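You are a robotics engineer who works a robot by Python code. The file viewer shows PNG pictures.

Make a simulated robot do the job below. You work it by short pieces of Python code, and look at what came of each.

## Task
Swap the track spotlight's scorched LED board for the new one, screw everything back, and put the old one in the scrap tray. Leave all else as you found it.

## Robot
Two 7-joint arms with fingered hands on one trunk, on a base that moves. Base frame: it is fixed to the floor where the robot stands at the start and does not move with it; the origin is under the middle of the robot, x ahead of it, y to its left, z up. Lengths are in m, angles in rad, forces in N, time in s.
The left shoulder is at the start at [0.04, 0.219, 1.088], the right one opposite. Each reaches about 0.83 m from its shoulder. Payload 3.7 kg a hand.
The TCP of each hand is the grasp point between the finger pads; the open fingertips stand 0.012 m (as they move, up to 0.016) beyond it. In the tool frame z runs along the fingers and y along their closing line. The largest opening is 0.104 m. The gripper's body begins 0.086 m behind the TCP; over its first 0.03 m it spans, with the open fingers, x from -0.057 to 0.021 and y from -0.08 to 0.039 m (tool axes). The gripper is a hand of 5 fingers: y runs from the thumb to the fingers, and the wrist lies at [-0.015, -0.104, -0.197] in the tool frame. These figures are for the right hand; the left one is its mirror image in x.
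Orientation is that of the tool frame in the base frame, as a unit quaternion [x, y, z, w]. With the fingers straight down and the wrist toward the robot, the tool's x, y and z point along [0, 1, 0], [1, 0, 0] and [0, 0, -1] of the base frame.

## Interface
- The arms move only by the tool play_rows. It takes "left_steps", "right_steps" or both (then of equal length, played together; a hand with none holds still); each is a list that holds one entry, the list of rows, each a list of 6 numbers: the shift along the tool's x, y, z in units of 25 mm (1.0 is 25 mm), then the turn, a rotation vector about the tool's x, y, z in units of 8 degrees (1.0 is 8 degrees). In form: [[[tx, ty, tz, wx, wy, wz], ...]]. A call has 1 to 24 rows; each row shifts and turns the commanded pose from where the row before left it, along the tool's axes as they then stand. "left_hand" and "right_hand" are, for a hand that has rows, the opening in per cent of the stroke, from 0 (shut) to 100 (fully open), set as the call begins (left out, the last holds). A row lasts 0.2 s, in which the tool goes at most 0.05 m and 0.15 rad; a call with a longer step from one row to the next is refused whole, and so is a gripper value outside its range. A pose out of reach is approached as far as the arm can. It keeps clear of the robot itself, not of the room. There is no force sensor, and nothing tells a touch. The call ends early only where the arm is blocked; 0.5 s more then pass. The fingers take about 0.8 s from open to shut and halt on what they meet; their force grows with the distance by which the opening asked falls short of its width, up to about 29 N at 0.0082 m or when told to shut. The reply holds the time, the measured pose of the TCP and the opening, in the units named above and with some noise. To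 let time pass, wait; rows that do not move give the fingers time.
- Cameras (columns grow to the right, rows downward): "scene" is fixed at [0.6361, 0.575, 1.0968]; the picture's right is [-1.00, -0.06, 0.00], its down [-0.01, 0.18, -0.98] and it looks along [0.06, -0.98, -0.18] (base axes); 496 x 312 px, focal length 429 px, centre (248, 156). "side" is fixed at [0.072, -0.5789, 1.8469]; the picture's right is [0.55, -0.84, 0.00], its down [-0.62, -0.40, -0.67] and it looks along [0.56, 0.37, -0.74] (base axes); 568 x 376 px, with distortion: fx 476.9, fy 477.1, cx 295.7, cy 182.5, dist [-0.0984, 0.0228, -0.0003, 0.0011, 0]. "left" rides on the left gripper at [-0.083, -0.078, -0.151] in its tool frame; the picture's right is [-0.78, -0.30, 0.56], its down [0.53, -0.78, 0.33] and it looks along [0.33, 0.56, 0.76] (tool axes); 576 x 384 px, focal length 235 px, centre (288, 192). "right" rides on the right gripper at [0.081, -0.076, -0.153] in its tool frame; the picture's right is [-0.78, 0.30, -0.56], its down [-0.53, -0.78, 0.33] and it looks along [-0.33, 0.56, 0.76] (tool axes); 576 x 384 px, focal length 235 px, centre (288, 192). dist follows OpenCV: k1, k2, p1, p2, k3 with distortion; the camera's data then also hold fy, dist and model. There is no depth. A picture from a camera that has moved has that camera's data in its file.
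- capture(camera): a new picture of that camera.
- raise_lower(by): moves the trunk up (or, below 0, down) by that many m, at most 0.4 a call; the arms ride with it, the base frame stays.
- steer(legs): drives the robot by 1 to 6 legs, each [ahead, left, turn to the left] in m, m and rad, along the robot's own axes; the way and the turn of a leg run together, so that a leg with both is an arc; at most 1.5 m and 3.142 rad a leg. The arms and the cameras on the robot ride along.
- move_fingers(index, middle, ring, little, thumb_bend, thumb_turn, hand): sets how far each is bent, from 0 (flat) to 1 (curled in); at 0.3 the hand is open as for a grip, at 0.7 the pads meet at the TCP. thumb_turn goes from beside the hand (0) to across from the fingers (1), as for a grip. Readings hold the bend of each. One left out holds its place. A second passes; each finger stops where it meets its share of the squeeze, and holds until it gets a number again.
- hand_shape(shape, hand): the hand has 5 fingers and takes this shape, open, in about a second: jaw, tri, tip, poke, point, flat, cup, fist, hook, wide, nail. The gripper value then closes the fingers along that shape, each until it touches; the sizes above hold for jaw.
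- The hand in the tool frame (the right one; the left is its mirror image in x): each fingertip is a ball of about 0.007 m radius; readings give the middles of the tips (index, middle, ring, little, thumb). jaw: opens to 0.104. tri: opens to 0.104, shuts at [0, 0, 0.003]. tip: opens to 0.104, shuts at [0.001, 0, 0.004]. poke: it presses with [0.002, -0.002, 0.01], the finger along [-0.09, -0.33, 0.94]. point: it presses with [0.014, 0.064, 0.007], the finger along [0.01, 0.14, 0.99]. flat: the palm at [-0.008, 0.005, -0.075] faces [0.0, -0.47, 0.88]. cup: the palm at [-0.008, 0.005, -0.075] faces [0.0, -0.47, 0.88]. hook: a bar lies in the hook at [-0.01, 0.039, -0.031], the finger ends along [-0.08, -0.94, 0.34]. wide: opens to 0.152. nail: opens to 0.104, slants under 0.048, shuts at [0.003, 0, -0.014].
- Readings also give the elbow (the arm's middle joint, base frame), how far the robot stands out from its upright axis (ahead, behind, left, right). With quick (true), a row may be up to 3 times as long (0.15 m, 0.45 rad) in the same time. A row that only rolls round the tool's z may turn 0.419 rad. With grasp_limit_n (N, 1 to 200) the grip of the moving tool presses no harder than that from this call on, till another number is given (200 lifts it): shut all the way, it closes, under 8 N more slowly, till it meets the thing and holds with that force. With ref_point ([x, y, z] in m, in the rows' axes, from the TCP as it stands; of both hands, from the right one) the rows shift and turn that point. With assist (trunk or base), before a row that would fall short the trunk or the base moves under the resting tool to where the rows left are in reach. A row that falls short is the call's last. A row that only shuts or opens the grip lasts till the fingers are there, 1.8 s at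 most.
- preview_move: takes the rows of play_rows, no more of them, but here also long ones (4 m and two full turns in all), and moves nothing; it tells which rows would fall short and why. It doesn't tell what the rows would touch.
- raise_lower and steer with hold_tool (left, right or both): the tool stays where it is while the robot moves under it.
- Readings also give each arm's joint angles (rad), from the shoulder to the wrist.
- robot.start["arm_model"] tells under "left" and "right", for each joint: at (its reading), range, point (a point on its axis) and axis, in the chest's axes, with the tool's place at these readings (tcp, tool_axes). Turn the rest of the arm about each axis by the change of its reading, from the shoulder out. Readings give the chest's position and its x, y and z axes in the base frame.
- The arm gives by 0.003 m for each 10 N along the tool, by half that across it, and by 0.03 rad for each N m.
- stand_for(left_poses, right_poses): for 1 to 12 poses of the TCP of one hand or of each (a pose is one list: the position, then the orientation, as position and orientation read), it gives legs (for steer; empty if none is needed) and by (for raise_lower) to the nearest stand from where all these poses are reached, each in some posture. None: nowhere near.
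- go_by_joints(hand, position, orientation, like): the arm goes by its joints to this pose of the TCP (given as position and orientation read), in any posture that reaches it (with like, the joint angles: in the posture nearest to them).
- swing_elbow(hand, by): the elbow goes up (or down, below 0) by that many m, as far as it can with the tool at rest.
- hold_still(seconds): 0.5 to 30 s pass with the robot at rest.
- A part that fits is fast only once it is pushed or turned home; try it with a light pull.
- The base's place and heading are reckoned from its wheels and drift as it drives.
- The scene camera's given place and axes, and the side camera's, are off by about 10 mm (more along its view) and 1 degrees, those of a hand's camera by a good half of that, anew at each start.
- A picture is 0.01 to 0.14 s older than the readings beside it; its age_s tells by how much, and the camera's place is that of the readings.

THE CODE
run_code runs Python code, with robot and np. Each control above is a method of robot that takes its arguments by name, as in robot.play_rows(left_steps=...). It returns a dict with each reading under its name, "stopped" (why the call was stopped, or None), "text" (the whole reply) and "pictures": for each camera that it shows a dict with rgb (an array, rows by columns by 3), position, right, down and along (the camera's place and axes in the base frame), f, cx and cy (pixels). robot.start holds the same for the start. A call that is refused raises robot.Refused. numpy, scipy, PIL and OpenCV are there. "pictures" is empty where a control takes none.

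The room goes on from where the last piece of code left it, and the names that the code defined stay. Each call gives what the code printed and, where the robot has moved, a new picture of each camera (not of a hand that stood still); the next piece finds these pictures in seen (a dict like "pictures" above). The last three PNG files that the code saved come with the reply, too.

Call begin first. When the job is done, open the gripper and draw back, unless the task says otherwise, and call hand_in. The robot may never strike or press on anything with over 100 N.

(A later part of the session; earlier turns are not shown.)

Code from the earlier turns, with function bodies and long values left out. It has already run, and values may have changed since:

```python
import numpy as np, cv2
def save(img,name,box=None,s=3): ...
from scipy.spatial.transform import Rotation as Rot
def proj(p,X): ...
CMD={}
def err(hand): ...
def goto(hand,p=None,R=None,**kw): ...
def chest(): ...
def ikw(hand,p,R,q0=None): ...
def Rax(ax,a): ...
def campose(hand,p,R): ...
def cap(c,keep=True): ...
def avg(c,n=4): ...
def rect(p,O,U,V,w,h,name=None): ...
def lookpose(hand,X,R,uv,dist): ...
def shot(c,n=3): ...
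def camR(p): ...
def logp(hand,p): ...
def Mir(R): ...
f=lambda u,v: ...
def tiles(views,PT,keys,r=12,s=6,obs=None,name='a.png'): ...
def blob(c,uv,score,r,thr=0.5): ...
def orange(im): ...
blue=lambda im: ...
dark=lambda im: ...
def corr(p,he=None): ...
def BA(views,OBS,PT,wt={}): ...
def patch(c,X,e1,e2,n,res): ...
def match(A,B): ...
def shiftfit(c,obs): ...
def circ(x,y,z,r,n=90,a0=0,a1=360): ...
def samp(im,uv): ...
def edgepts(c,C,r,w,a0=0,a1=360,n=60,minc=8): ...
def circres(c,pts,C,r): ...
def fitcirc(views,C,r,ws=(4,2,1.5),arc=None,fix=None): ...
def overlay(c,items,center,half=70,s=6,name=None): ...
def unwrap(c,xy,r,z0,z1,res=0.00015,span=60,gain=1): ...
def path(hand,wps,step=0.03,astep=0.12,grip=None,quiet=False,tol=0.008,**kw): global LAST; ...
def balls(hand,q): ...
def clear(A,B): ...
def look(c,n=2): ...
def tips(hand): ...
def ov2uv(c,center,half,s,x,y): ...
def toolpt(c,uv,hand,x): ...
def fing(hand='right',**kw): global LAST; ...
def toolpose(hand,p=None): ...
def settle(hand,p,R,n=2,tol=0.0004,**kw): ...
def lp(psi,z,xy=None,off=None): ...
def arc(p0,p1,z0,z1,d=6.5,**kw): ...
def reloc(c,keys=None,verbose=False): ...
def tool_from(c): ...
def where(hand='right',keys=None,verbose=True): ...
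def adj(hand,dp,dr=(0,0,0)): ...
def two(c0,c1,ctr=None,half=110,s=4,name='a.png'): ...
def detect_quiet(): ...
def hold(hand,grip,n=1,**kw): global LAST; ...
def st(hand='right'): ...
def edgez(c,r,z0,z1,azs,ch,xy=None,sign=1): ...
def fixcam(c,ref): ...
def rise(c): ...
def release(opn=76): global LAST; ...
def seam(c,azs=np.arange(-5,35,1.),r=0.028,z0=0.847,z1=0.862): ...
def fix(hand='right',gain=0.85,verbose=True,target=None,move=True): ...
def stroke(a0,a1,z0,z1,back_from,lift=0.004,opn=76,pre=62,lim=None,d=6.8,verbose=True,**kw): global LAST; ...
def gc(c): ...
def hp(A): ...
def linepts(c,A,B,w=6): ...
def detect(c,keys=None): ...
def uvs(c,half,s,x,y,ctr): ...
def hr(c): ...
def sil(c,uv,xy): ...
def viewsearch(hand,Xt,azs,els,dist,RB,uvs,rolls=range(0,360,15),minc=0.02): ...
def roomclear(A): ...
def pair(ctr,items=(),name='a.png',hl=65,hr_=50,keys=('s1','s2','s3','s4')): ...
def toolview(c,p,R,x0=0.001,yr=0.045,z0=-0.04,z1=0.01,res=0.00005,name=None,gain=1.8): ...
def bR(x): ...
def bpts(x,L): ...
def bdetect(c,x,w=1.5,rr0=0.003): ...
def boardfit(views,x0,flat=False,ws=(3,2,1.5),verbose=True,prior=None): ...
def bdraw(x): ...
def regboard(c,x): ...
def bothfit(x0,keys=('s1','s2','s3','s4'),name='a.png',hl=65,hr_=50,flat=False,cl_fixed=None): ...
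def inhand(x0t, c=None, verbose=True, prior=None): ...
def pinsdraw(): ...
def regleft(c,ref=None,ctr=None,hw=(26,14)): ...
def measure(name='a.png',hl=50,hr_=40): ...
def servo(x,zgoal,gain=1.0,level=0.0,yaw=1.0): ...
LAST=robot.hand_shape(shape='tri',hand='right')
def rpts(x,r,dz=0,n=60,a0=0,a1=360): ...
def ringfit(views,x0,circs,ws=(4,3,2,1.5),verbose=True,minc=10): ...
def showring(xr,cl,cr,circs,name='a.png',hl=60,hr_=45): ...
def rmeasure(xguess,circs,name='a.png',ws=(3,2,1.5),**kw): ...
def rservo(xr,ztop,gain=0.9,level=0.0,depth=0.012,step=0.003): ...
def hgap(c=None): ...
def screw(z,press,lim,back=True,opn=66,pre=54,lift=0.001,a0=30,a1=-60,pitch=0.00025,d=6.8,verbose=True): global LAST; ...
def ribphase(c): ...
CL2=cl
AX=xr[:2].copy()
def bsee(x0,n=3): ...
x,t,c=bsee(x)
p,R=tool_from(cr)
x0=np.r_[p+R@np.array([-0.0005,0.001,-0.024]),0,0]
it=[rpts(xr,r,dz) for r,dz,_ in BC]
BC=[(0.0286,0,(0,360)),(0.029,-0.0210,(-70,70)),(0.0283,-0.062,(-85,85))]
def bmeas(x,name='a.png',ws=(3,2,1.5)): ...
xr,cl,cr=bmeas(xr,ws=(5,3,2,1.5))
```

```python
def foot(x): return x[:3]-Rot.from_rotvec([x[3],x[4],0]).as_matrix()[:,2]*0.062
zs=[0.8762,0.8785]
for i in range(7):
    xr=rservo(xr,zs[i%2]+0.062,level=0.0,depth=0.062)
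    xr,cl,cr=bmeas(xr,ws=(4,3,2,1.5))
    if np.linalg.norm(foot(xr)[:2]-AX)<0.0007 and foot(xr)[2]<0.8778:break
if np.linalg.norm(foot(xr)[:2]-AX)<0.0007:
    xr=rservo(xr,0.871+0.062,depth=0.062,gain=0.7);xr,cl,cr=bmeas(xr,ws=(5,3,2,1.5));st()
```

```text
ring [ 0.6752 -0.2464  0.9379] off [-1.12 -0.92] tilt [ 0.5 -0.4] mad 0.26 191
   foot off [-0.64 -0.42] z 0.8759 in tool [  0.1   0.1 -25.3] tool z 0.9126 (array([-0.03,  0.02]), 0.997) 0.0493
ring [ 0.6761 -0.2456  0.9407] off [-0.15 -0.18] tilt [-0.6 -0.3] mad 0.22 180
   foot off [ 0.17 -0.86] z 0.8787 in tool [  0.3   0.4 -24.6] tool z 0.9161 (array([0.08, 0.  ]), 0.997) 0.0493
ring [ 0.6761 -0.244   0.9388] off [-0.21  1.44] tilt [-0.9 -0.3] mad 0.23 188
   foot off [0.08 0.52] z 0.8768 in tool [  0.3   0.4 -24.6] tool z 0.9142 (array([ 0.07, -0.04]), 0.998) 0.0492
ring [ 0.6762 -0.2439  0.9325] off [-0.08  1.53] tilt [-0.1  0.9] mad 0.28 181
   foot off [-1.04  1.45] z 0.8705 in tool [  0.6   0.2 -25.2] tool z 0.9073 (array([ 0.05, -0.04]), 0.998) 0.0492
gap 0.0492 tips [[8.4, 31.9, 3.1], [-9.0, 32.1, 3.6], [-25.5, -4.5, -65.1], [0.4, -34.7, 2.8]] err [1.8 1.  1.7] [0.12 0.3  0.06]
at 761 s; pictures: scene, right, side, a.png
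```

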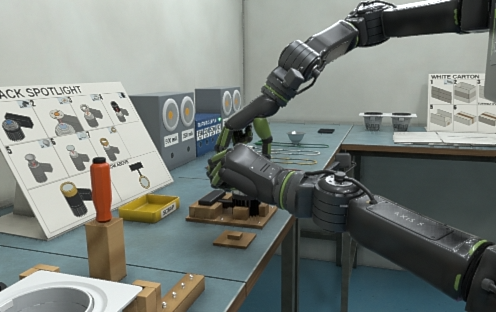

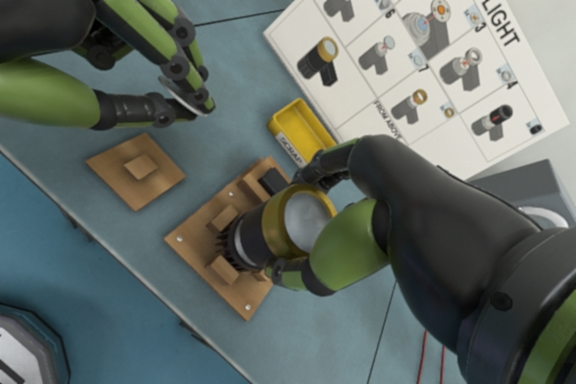

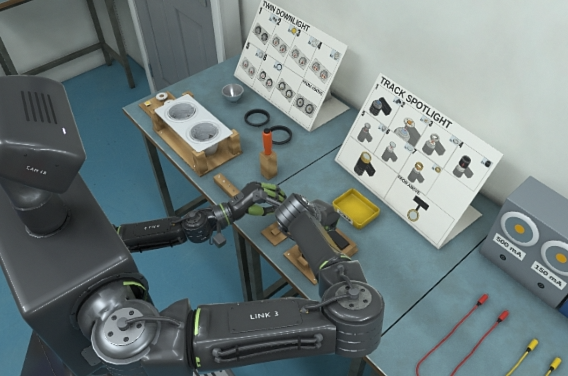

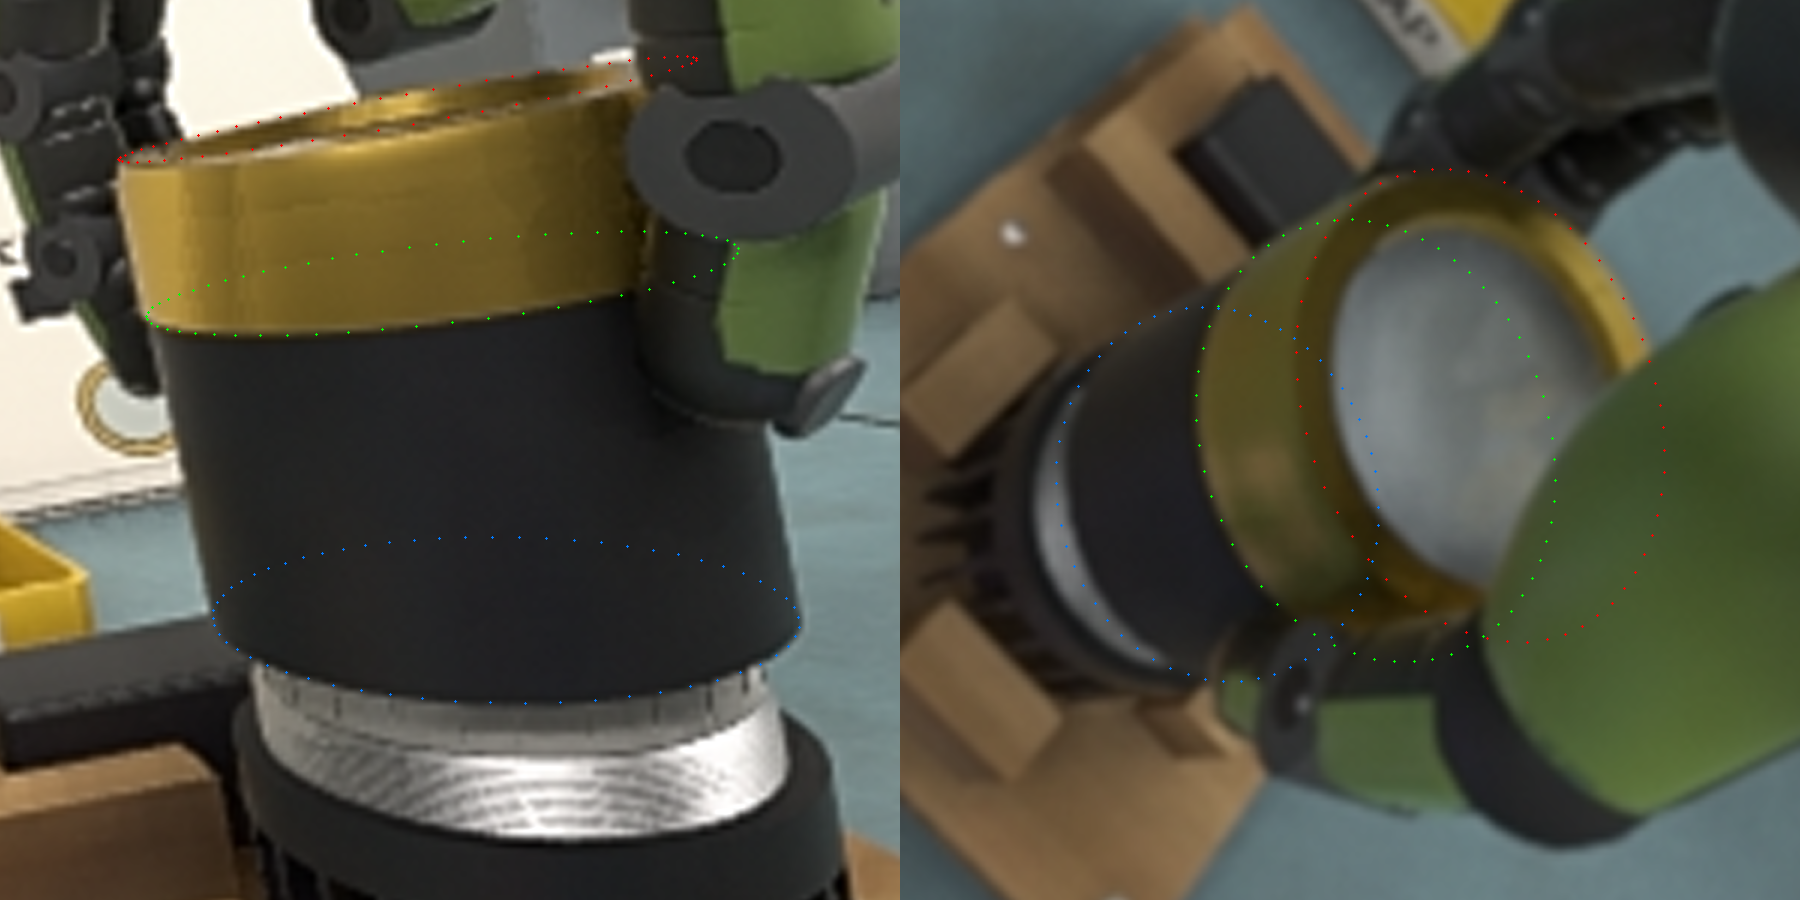

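```python
xr[3:]=np.radians([-0.5,0.0])
for zf in (0.865,0.860):
    xr=rservo(xr,zf+0.062,depth=0.062,gain=0.5,step=0.002);xr,cl,cr=bmeas(xr,ws=(3,2,1.5));st()
    if abs(foot(xr)[2]-zf)>0.002:break
```

```text
ring [ 0.676  -0.2446  0.9282] off [-0.28  0.86] tilt [-0.2  1.1] mad 0.29 179
   foot off [-1.44  0.68] z 0.8662 in tool [  0.7   0.2 -25.3] tool z 0.9030 (array([ 0.05, -0.06]), 0.998) 0.0492
gap 0.0492 tips [[8.4, 31.9, 3.1], [-9.0, 32.1, 3.6], [-25.5, -4.5, -65.1], [0.4, -34.7, 2.8]] err [2.2 1.4 2.3] [0.12 0.14 0.07]
ring [ 0.6758 -0.2454  0.9193] off [-0.44  0.08] tilt [2.1 1. ] mad 0.34 162
   foot off [-1.54  2.33] z 0.8574 in tool [  0.1   0.2 -25.1] tool z 0.8943 (array([ 1.26, -0.25]), 0.985) 0.0493
gap 0.0493 tips [[8.4, 31.9, 3.1], [-9.0, 32.1, 3.6], [-25.5, -4.5, -65.1], [0.4, -34.7, 2.8]] err [ 0.6  0.3 -0.9] [0.12 0.3  0.06]
at 764 s; pictures: scene, right, side, a.png
```

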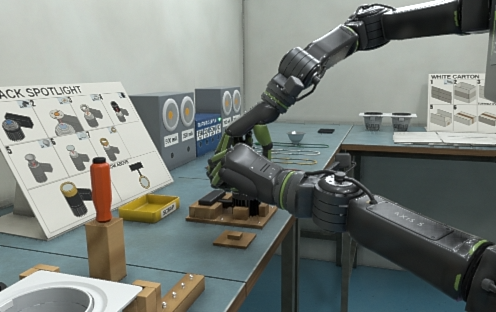

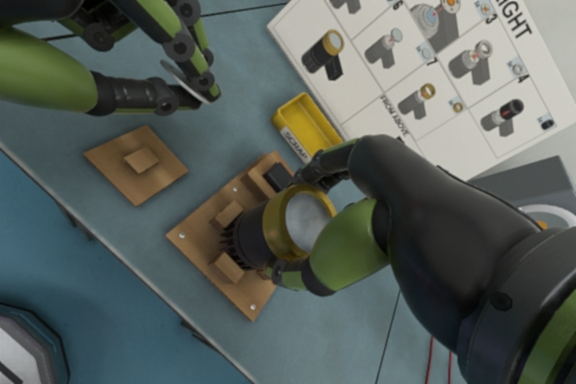

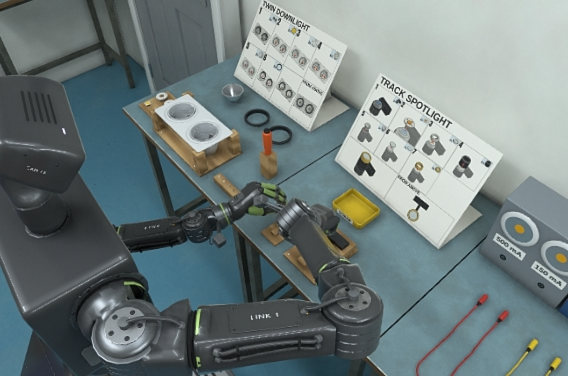

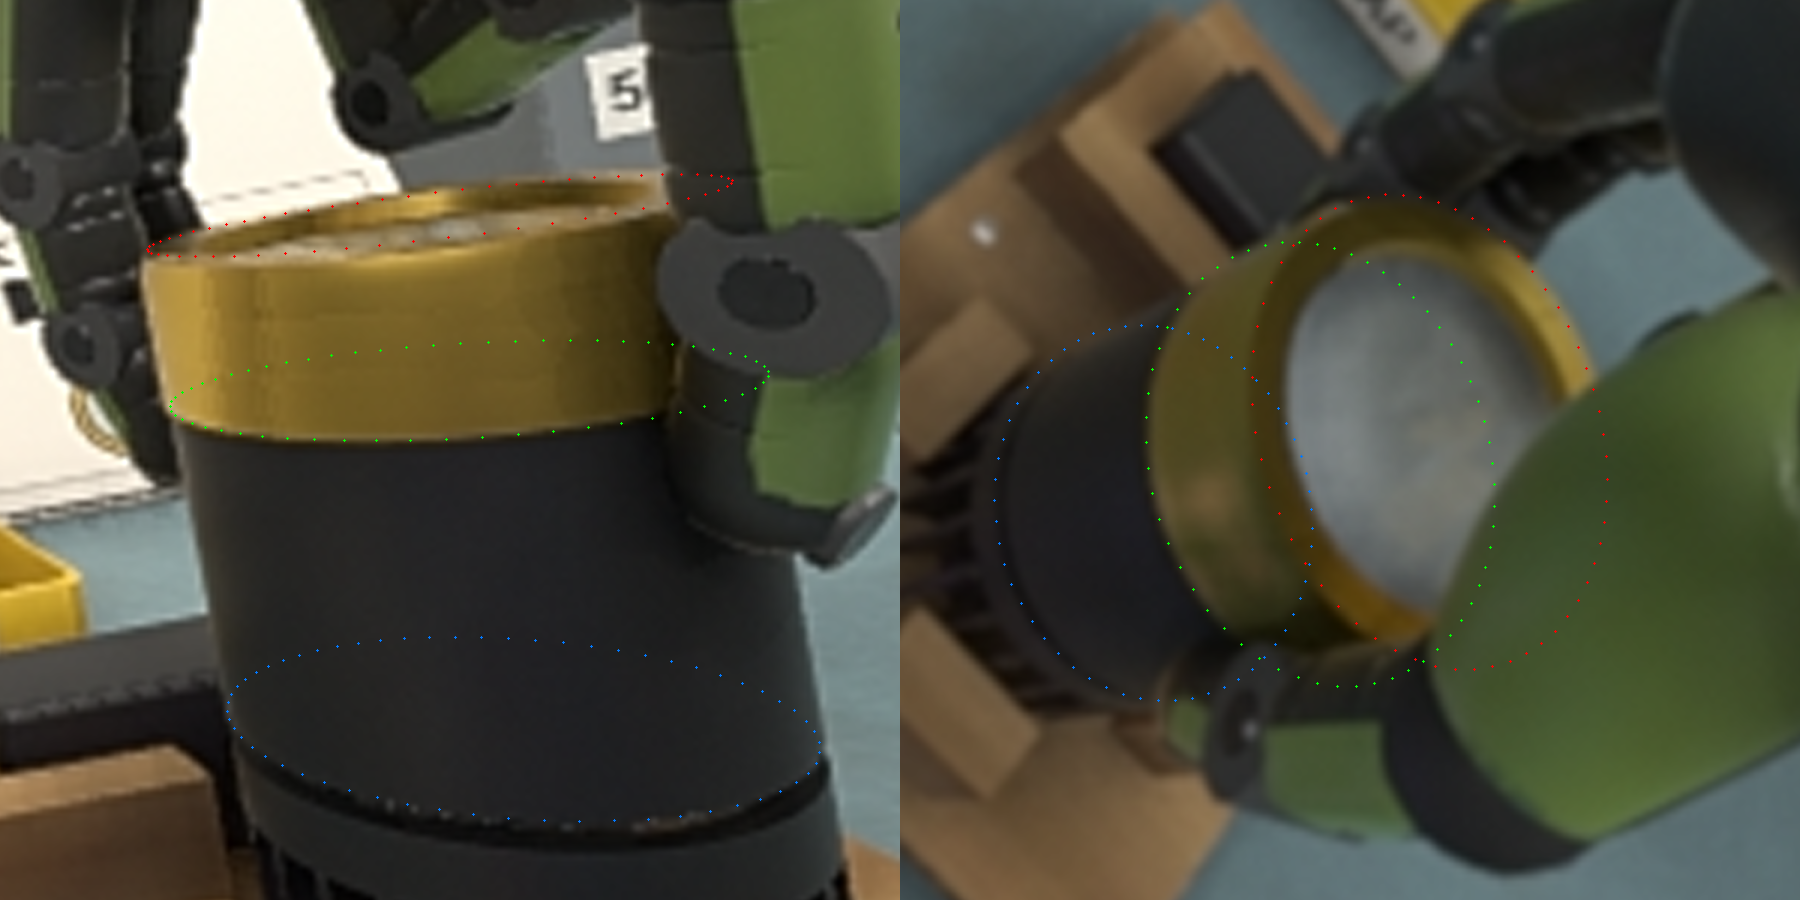

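```python
p,R=CMD['right'];goto('right',p+np.array([0,0,-0.002]),R,step=0.002);st()
c0=look('left',3)
hold('right',72,2,grasp_limit_n=20)
c1=look('left',3)
def bgap(c=None,show=None):
    c=regleft(c or look('left',3),CL2);az=np.arange(-30,25,1.5)
    g=edgez(c,.029,.889,.903,az,lambda v:v[:,0]-v[:,2],sign=1)
    k=edgez(c,.0285,.849,.8535,az,lambda v:v.mean(1),sign=-1)
    if show:overlay(c,[],np.r_[AX,0.872],70,6,show)
    return dict(gold=round(float(g),2),collar=round(float(k),2),d=round(float(g-k),2),reg=c['reg'])
print(bgap(c0),bgap(c1))
two(regleft(c0,CL2),regleft(c1,CL2),ctr=np.r_[AX,0.875],half=75,s=6)
```

```text
right at [ 0.6749 -0.2475  0.8946] err mm [ 0.1 -0.9  1.9] deg [0.21 0.06 0.07] gap 0.0493
gap 0.0493 tips [[8.4, 31.9, 3.1], [-9.0, 32.1, 3.6], [-25.5, -4.5, -65.1], [0.4, -34.7, 2.8]] err [ 0.1 -0.9  1.9] [0.21 0.06 0.07]
gap 0.0777 tips [[9.0, 44.5, 4.1], [-8.5, 45.2, 4.2], [-24.4, -7.2, -55.7], [-1.1, -46.2, 3.0]] err [ 1.7 -0.4 -0.8] [0.04 0.06 0.07] None
{'gold': 899.28, 'collar': 851.15, 'd': 48.13, 'reg': (array([0.59, 0.21]), 0.984)} {'gold': 899.14, 'collar': 853.15, 'd': 45.99, 'reg': (array([ 0.4 , -0.24]), 0.986)}
at 765 s; pictures: scene, right, side, a.png
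```

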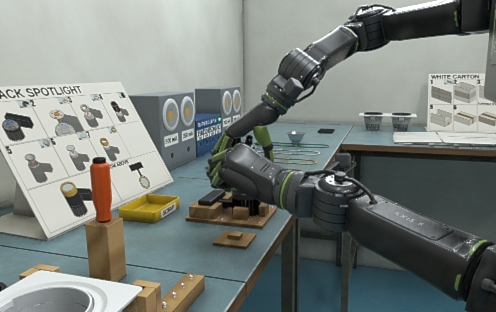

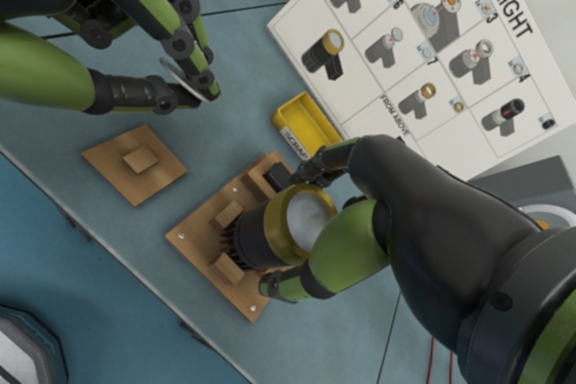

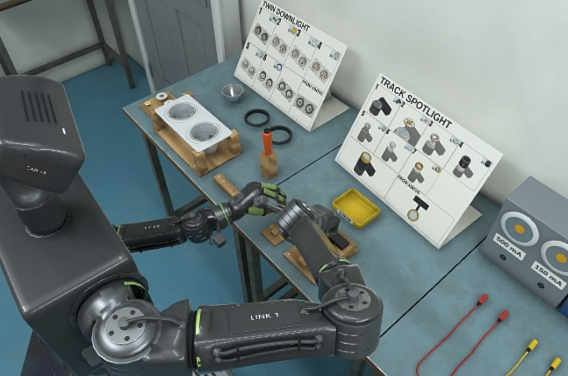

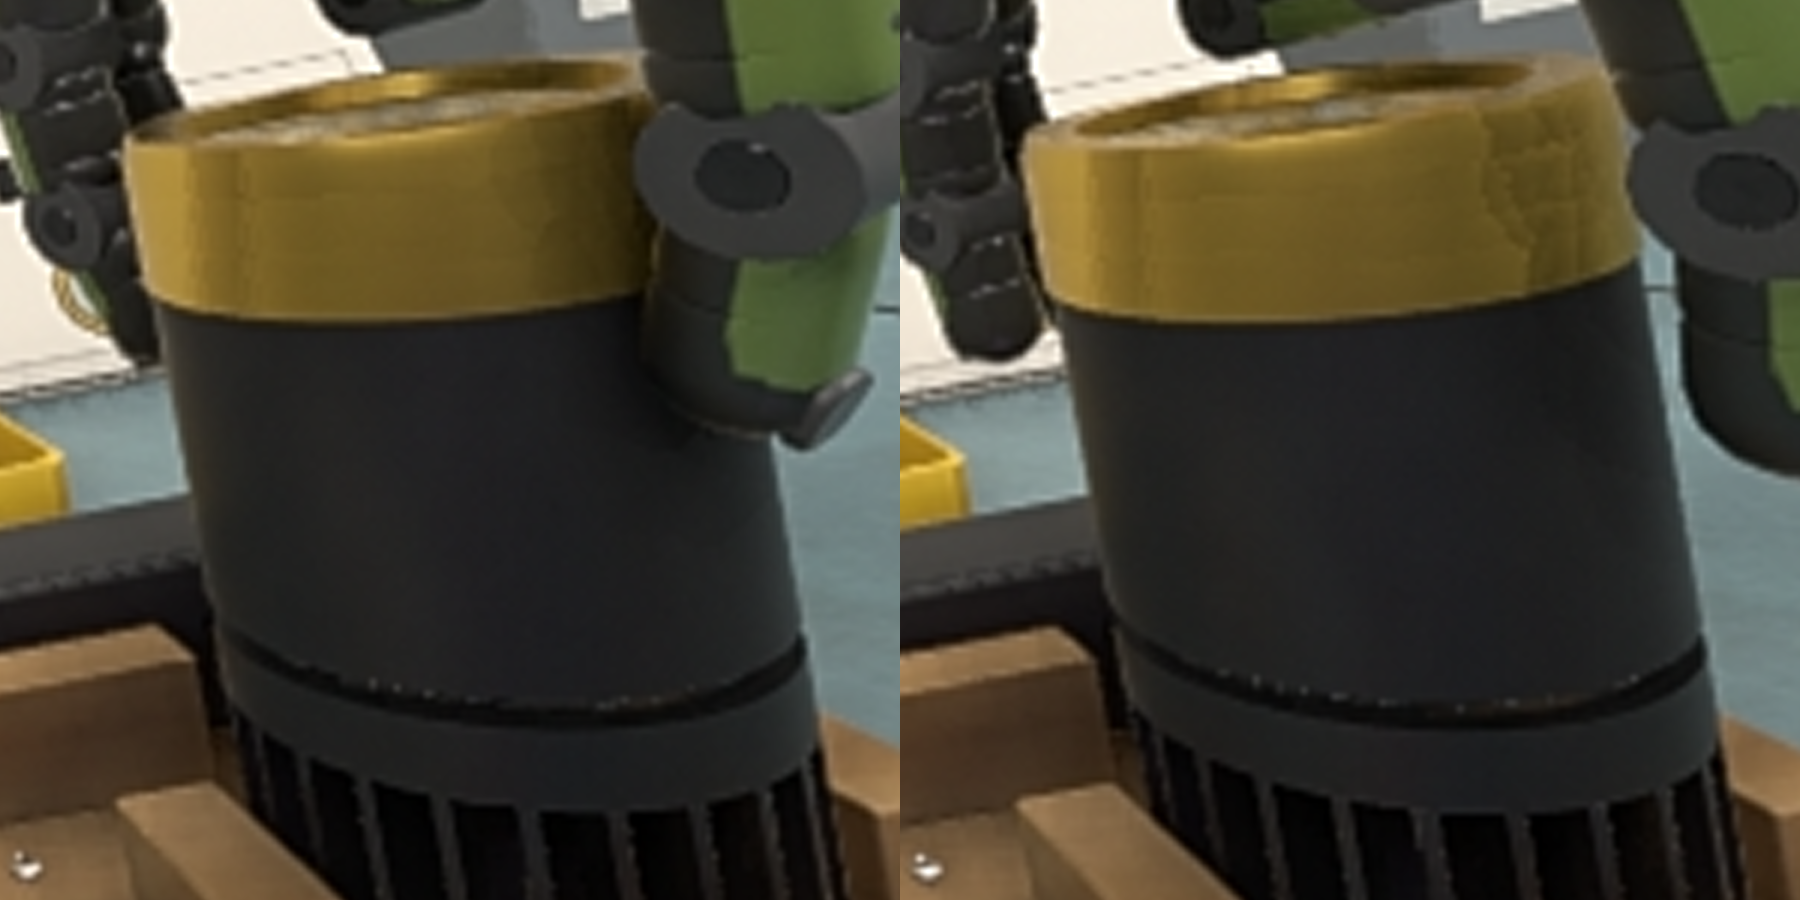

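```python
cl=reloc(c1,verbose=True);cr=reloc(look('right',3),verbose=True)
xg=ringfit([cl,cr],np.r_[AX,0.9195,0,0],BC[:2],ws=(3,2,1.5))
def prof(c,z0=0.840,z1=0.860,r=0.0285,azs=np.arange(-35,-5,1.)):
    az0=np.degrees(np.arctan2(*(c['position'][:2]-AX)[::-1]));z=np.arange(z0,z1,0.0001);aa,zz=np.meshgrid(np.radians(az0+azs),z)
    return z,np.median(samp(c['rgb'].astype(np.float32).mean(2),proj(c,np.c_[AX[0]+r*np.cos(aa.ravel()),AX[1]+r*np.sin(aa.ravel()),zz.ravel()]).reshape(*aa.shape,2)),axis=1)
def bgap(c=None):
    c=regleft(c or look('left',3),CL2);az=np.arange(-40,15,1.5)
    g=edgez(c,.029,.889,.903,az,lambda v:v[:,0]-v[:,2],sign=1)
    k=edgez(c,.0285,.840,.848,np.arange(-40,30,1.),lambda v:v.mean(1),sign=1)
    z,v=prof(c);base=np.median(v[(z>0.846)&(z<0.850)]);top=np.median(v[z>0.8575]);m=(z>0.8505)&(z<0.8575)
    dark=np.sum(1-v[m]/np.interp(z[m],[0.8505,0.8575],[base,top]))*0.1
    return dict(gold=round(float(g),2),colbot=round(float(k),2),d=round(float(g-k),2),dark=round(float(dark),2),reg=c['reg'])
print(bgap(c1));z,v=prof(regleft(c1,CL2));print(np.round(v[::5]))
BT=0
print(screw(0.894,0.0015,15,back=20,opn=76,pre=62,lift=0.003));BT+=90
print(bgap())
print(screw(0.8938,0.0015,15,opn=76,pre=62,lift=0.003));BT+=90
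c2=look('left',3);print(bgap(c2))
two(regleft(c1,CL2),regleft(c2,CL2),ctr=np.r_[AX,0.875],half=75,s=6)
```

```text
reloc ['s3'] [ 0.67  0.28  0.63 -0.1  -0.75  0.47] res [-0.03 -0.03]
reloc ['s1', 's2', 's3'] [-0.59 -0.29  0.22 -0.28  0.23  0.32] res [ 0.03  0.18 -0.02  0.   -0.01 -0.19]
ring [ 0.6763 -0.2459  0.9195] off [-0.02 -0.45] tilt [1.3 1.3] mad 0.21 146
{'gold': 899.12, 'colbot': 844.82, 'd': 54.29, 'dark': 1.48, 'reg': (array([ 0.4 , -0.24]), 0.986)}
[ 5.  5.  5.  5.  5.  4.  4.  3.  3. 10. 25. 32. 32. 32. 32. 32. 31. 32. 32. 32. 32. 32. 32. 32. 32. 33. 34. 32. 24. 14. 12. 13. 15. 24. 30. 33. 34. 33. 33.
 33. 34.]
gap 0.0488 tips [[8.8, 31.3, 4.2], [-8.9, 32.5, 2.4], [-25.6, -4.6, -64.9], [0.7, -33.9, 3.3]] err [-0.2 -1.6  2.3] [-0.08 -0.35  0.09]
True
{'gold': 898.68, 'colbot': 843.94, 'd': 54.75, 'dark': 1.6, 'reg': (array([ 3.65, -0.93]), 0.961)}
gap 0.0482 tips [[9.0, 29.4, 3.7], [-8.9, 30.8, 4.4], [-24.8, -4.7, -66.3], [1.2, -35.3, 4.0]] err [-0.7 -2.6 -0.6] [-0.13  0.1  -0.27]
True
{'gold': 898.46, 'colbot': 844.3, 'd': 54.16, 'dark': 1.38, 'reg': (array([ 0.84, -0.12]), 0.992)}
at 781 s; pictures: scene, right, side, a.png
```

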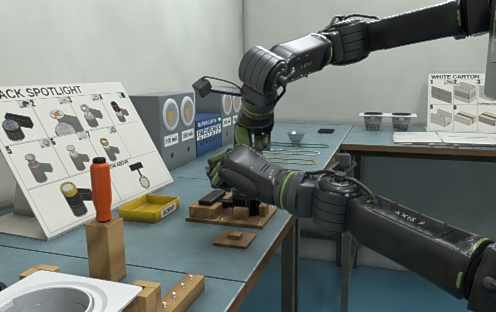

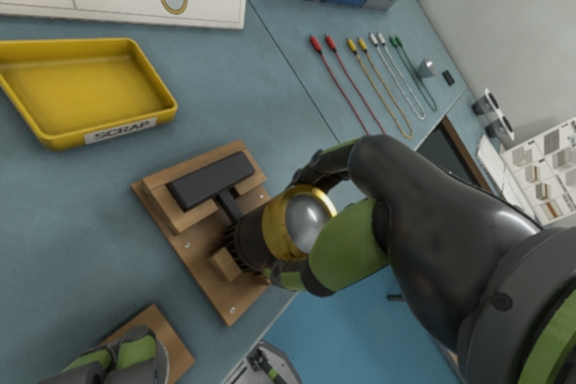

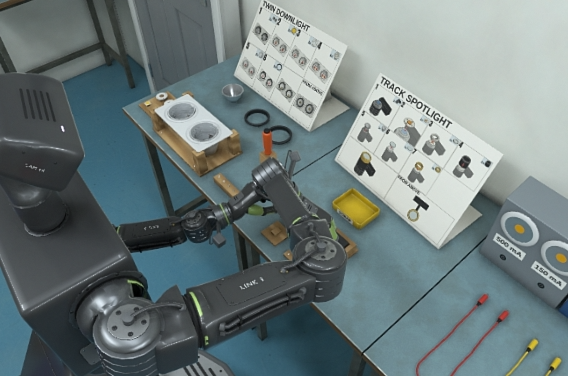

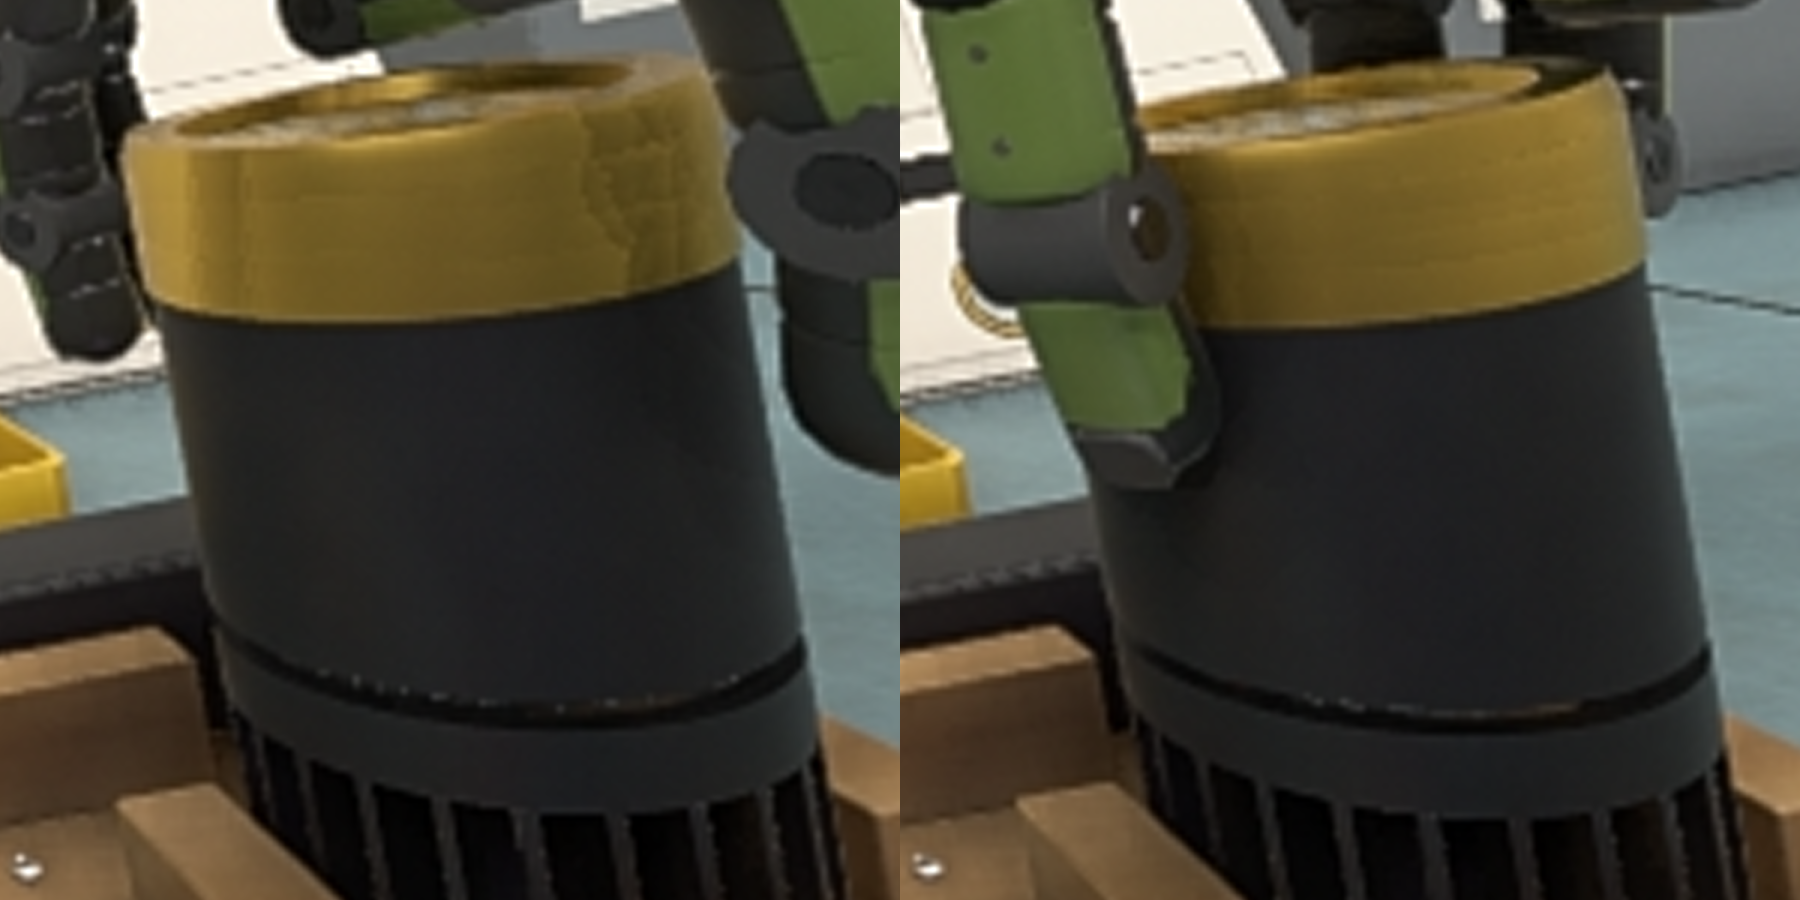

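```python
def bstroke(z,lim=15,press=0.0015,a1=-60):
    global BT
    ok=screw(z,press,lim,opn=76,pre=62,lift=0.003,a1=a1);BT+=30-a1
    tx=LAST['right_fingertips'][4][0];e=err('right')
    release(76);c=look('left',3);g=bgap(c);print(BT,ok,g)
    return ok and abs(tx)<0.004 and abs(e[1][2])<0.8,c,g
release(76);print(bgap())
for i in range(4):
    ok,c2,g=bstroke(0.8938-0.00022*i)
    if not ok:break
two(regleft(c1,CL2),regleft(c2,CL2),ctr=np.r_[AX,0.875],half=75,s=6)
```

```text
{'gold': 898.49, 'colbot': 844.3, 'd': 54.19, 'dark': 1.32, 'reg': (array([ 0.96, -0.09]), 0.995)}
gap 0.0488 tips [[9.2, 32.0, 4.0], [-8.4, 31.3, 3.6], [-24.7, -4.9, -64.6], [-0.8, -35.0, 3.0]] err [-0.9 -0.9 -0.3] [-0.37  0.19  0.2 ]
270 True {'gold': 898.36, 'colbot': 844.53, 'd': 53.83, 'dark': 1.47, 'reg': (array([0.62, 0.14]), 0.988)}
gap 0.0484 tips [[8.7, 29.8, 3.9], [-9.4, 31.3, 4.0], [-24.2, -3.4, -64.3], [-0.7, -34.6, 2.6]] err [-0.8 -0.2  1.2] [-0.47  0.07 -0.14]
360 True {'gold': 897.89, 'colbot': 844.15, 'd': 53.74, 'dark': 1.3, 'reg': (array([ 1.31, -0.23]), 0.988)}
gap 0.0494 tips [[8.9, 32.1, 4.4], [-9.0, 32.3, 2.4], [-25.4, -3.7, -65.0], [0.4, -33.8, 3.1]] err [-1.   1.8 -0.2] [-0.25  0.2  -0.14]
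450 True {'gold': 897.62, 'colbot': 844.06, 'd': 53.56, 'dark': 1.25, 'reg': (array([ 1.42, -0.24]), 0.982)}
gap 0.0493 tips [[9.5, 31.4, 4.0], [-10.6, 30.7, 4.8], [-24.7, -3.6, -66.3], [1.0, -33.3, 3.1]] err [-0.3 -1.1  1.5] [-0.23 -0.02 -0.27]
540 True {'gold': 897.65, 'colbot': 844.57, 'd': 53.08, 'dark': 1.08, 'reg': (array([0.55, 0.08]), 0.985)}
at 832 s; pictures: scene, right, side, a.png
```

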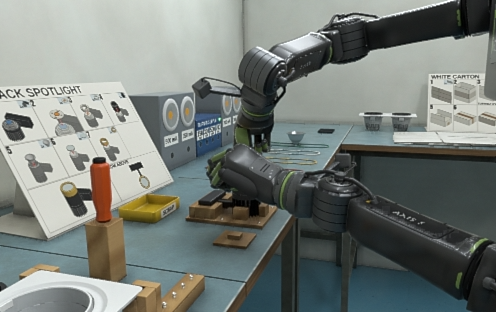

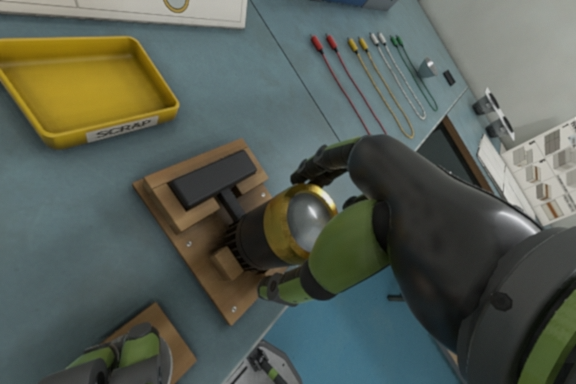

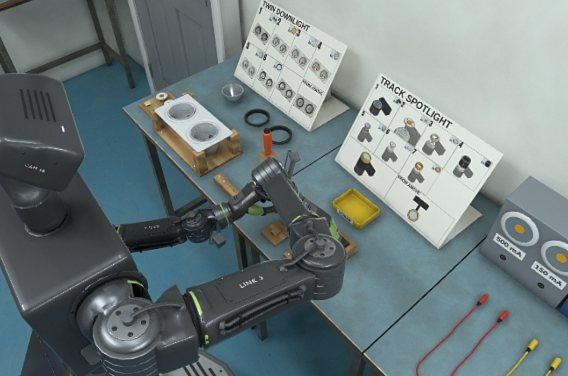

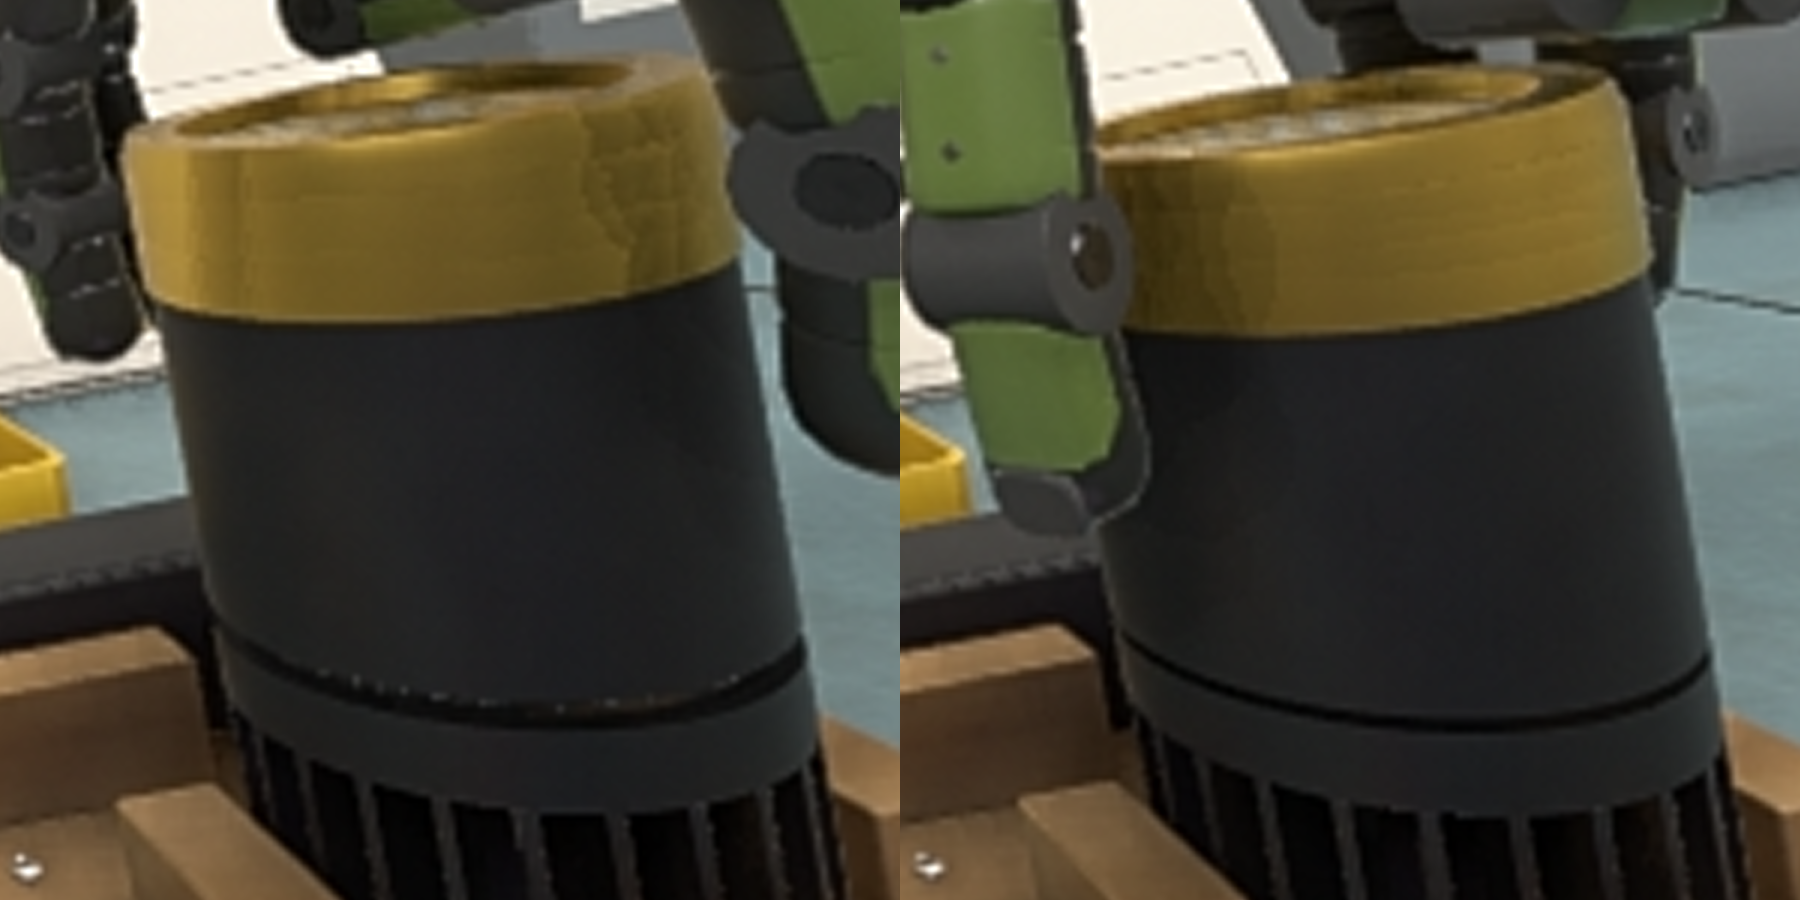

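```python
for i in range(4):
    ok,c2,g=bstroke(0.8935-0.00022*i)
    if not ok or g['dark']<0.5:break
two(regleft(c1,CL2),regleft(c2,CL2),ctr=np.r_[AX,0.875],half=75,s=6)
z,v=prof(regleft(c2,CL2));print(np.round(v[100:170:3]))
```

```text
gap 0.0483 tips [[9.4, 30.0, 3.9], [-9.0, 30.6, 3.1], [-24.6, -4.3, -66.1], [1.1, -34.5, 3.3]] err [-0.1 -0.5  2.1] [-0.26  0.32  0.09]
630 True {'gold': 897.1, 'colbot': 844.1, 'd': 53.0, 'dark': 0.97, 'reg': (array([ 1.34, -0.18]), 0.985)}
gap 0.0488 tips [[9.9, 30.9, 4.0], [-9.5, 31.3, 4.0], [-24.9, -4.0, -65.8], [1.5, -34.7, 2.8]] err [0.1 0.2 1.2] [-0.46 -0.05 -0.27]
720 True {'gold': 897.04, 'colbot': 844.33, 'd': 52.71, 'dark': 0.73, 'reg': (array([0.99, 0.02]), 0.995)}
gap 0.049 tips [[8.5, 30.5, 3.8], [-8.7, 32.0, 3.8], [-23.7, -4.1, -66.5], [0.2, -34.0, 3.7]] err [-1.6 -0.6  1.4] [-0.1  -0.13 -0.14]
810 True {'gold': 896.75, 'colbot': 844.36, 'd': 52.39, 'dark': 0.59, 'reg': (array([0.92, 0.04]), 0.995)}
gap 0.0493 tips [[9.0, 31.5, 3.7], [-8.5, 33.0, 3.9], [-25.3, -4.0, -66.7], [1.6, -33.8, 2.6]] err [-0.1  0.7  1.8] [-0.33 -0.15 -0.14]
900 True {'gold': 896.57, 'colbot': 844.41, 'd': 52.16, 'dark': 0.44, 'reg': (array([0.92, 0.12]), 0.995)}
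[33. 33. 33. 34. 34. 34. 34. 34. 34. 35. 33. 30. 23. 19. 21. 27. 33. 35. 35. 35. 34. 34. 34. 34.]
at 877 s; pictures: scene, side, a.png
```

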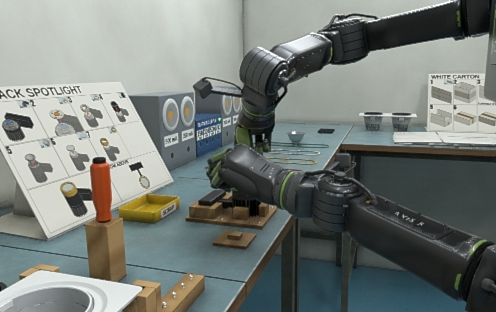

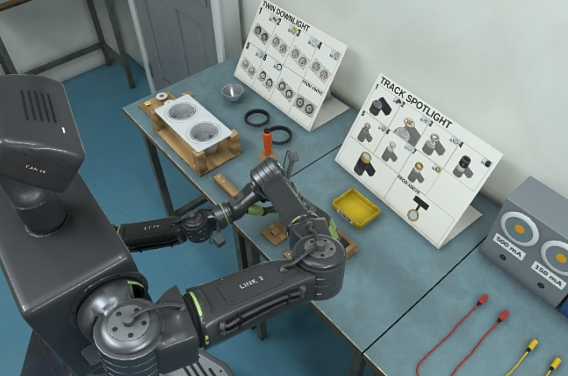

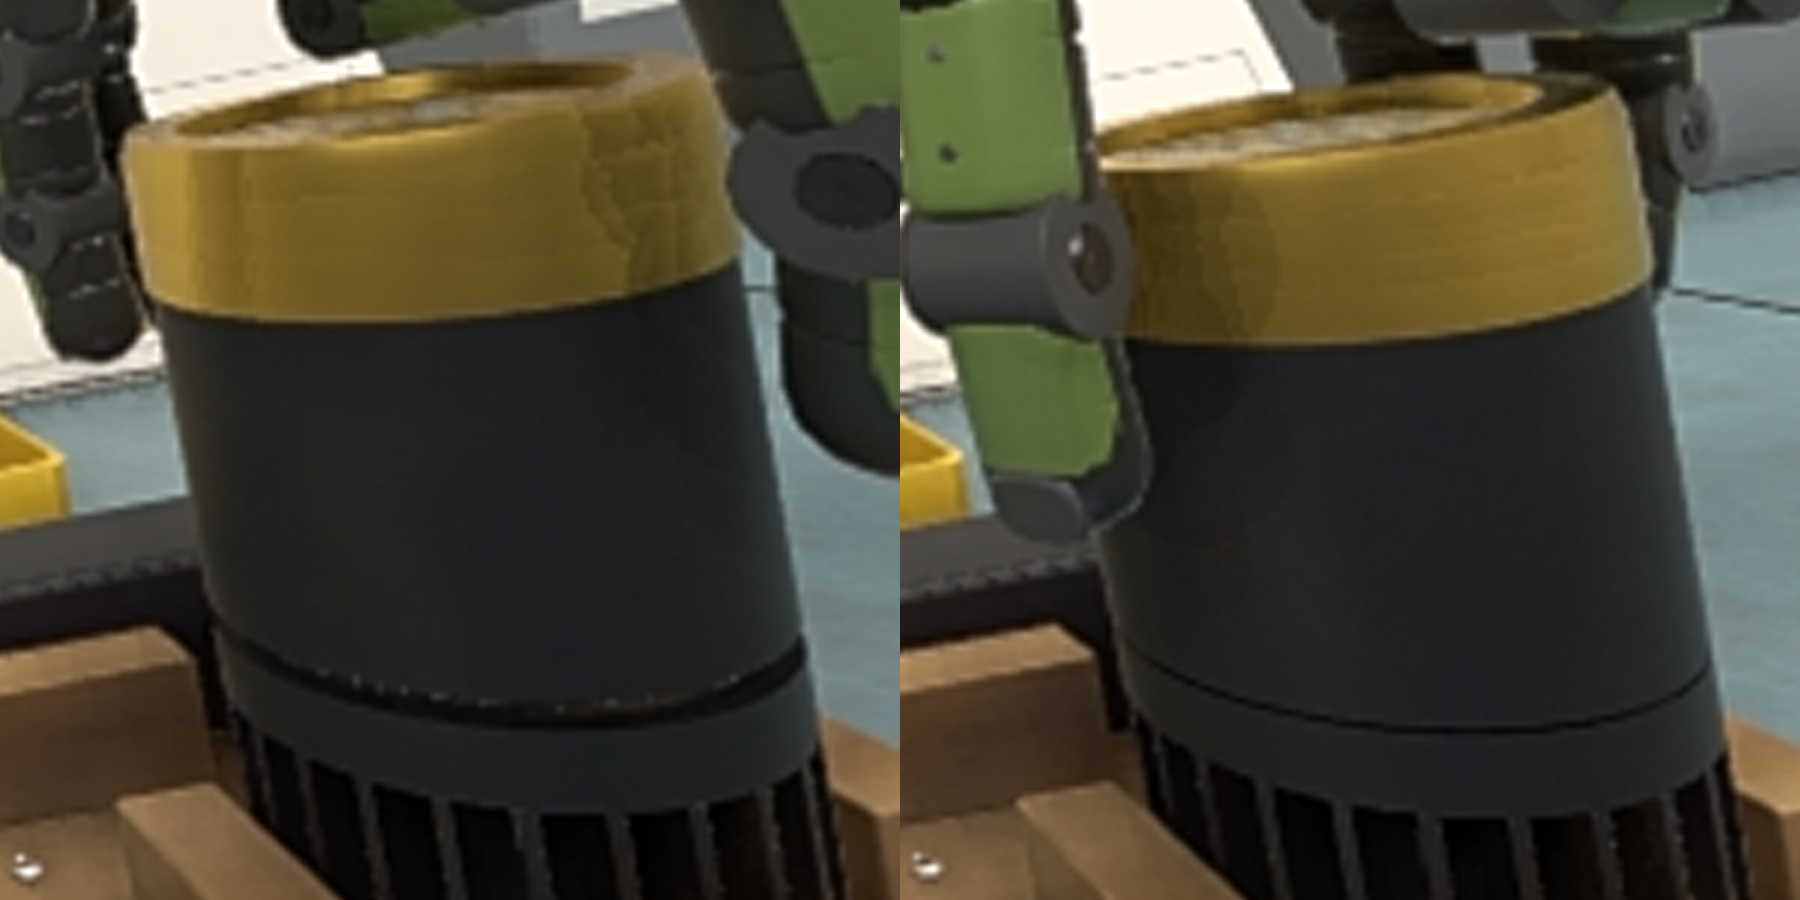

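```python
def mstroke(z,lim,frm,a0=30,a1=-60,d=10,press=0.0015,ymax=0.7,txmin=-0.0025):
    global LAST,BT,PSI
    zb=CMD['right'][0][2]
    assert path('right',[lp(frm,zb+0.003)]+(arc(frm,a0,zb+0.003,z+0.003,d=6.8) if frm!=a0 else []),quiet=True,grip=76)
    fix(move=False,verbose=False);goto('right',*lp(a0,z),grip=62,quiet=True)
    LAST=robot.play_rows(right_steps=[[[0.]*6]*2],right_hand=0.,grasp_limit_n=lim)
    goto('right',*lp(a0,z-press),quiet=True);e0=err('right');print('start',np.round(e0[0],1),np.round(e0[1],2),LAST['right_finger_gap'])
    a=a0
    while a>a1:
        ok=path('right',arc(a,a-d,z-press,z-press,d=5.1),quiet=True);a-=d;BT+=d;PSI=a
        e=err('right');ft=np.array(LAST['right_fingertips'])*1000
        print('  ',a,BT,'thumb',np.round(ft[4],1),'idx/mid y',np.round(ft[:2,1],1),'err',np.round(e[0],1),np.round(e[1],2))
        if not ok or e[1][2]>ymax or ft[4,0]<txmin*1000 or np.linalg.norm((e[0]-e0[0])[:2])>4 or LAST['right_finger_gap']<0.044:return False
    return True
free=mstroke(0.8925,15,-60)
if free:
    release(76);print(bgap())
    free=mstroke(0.8923,15,-60)
    if free: release(76)
c2=look('left',3);print(free,bgap(c2))
two(regleft(c1,CL2),regleft(c2,CL2),ctr=np.r_[AX,0.875],half=75,s=6)
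```

```text
start [2.6 1.7 1.2] [-0.07 -0.09 -0.18] 0.0489
   20 910 thumb [ -0.9 -35.2   3.2] idx/mid y [29.7 31.7] err [2.8 1.9 1.1] [-0.16 -0.17  0.39]
   10 920 thumb [ -0.4 -34.7   3.5] idx/mid y [29.7 31. ] err [2.7 1.6 1. ] [-0.42 -0.21  0.26]
   0 930 thumb [ -0.4 -34.7   3.5] idx/mid y [29.7 31. ] err [2.6 1.2 1. ] [-0.21 -0.3   0.3 ]
   -10 940 thumb [  0.1 -33.8   2.4] idx/mid y [29.7 31. ] err [2.6 1.1 1. ] [-0.26 -0.02  0.22]
   -20 950 thumb [  0.1 -33.8   2.4] idx/mid y [29.7 31. ] err [1.6 0.8 0.5] [-0.41 -0.2   0.26]
   -30 960 thumb [  1.  -34.3   3.1] idx/mid y [29.7 31. ] err [1.2 0.3 0.5] [-0.39 -0.27  0.15]
   -40 970 thumb [  0.  -33.9   3.2] idx/mid y [29.7 31. ] err [1.4 0.2 0.4] [-0.28  0.16  0.07]
   -50 980 thumb [  0.  -33.9   3.2] idx/mid y [31.5 31.9] err [1.2 0.2 0.3] [-0.34 -0.07  0.17]
   -60 990 thumb [  0.  -33.9   3.2] idx/mid y [31.5 31.9] err [ 0.1 -0.1  1.9] [-0.31 -0.38  0.2 ]
{'gold': 896.32, 'colbot': 844.42, 'd': 51.9, 'dark': 0.31, 'reg': (array([0.82, 0.15]), 0.993)}
start [-1.1  0.4  1.1] [-0.25  0.05 -0.02] 0.0494
   20 1000 thumb [ -0.2 -35.1   3.3] idx/mid y [30.4 31.2] err [-0.2  1.5  0.8] [-0.17  0.16  0.23]
   10 1010 thumb [ -0.2 -35.1   3.3] idx/mid y [30.4 31.2] err [-0.1  1.   0.8] [0.17 0.15 0.26]
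   0 1020 thumb [  1.1 -34.3   3.3] idx/mid y [31.  31.7] err [ 0.2 -0.5  0. ] [-0.28 -0.2   0.23]
   -10 1030 thumb [ -0.2 -34.2   3.4] idx/mid y [31.  31.7] err [ 0.3 -0.6  0. ] [-0.35 -0.08  0.22]
   -20 1040 thumb [ -0.2 -34.2   3.4] idx/mid y [31.  31.7] err [ 0.4 -0.5 -0.1] [-0.31 -0.15  0.01]
   -30 1050 thumb [  0.7 -33.6   2.5] idx/mid y [31.  31.7] err [-0.1 -0.9  0.1] [-0.21 -0.08 -0.  ]
   -40 1060 thumb [  0.7 -33.6   2.5] idx/mid y [31.  31.7] err [ 0.1 -0.7 -0.1] [ 0.06 -0.22  0.43]
   -50 1070 thumb [ -0.8 -33.7   3.5] idx/mid y [31.  32.9] err [ 0.5 -0.5 -0.1] [-0.41 -0.31  0.53]
   -60 1080 thumb [ -2.3 -33.1   3. ] idx/mid y [30.1 33.5] err [ 0.5 -0.5 -0.3] [-0.33 -0.15  0.54]
True {'gold': 896.09, 'colbot': 844.47, 'd': 51.62, 'dark': 0.06, 'reg': (array([0.84, 0.12]), 0.994)}
at 909 s; pictures: scene, side, a.png
```

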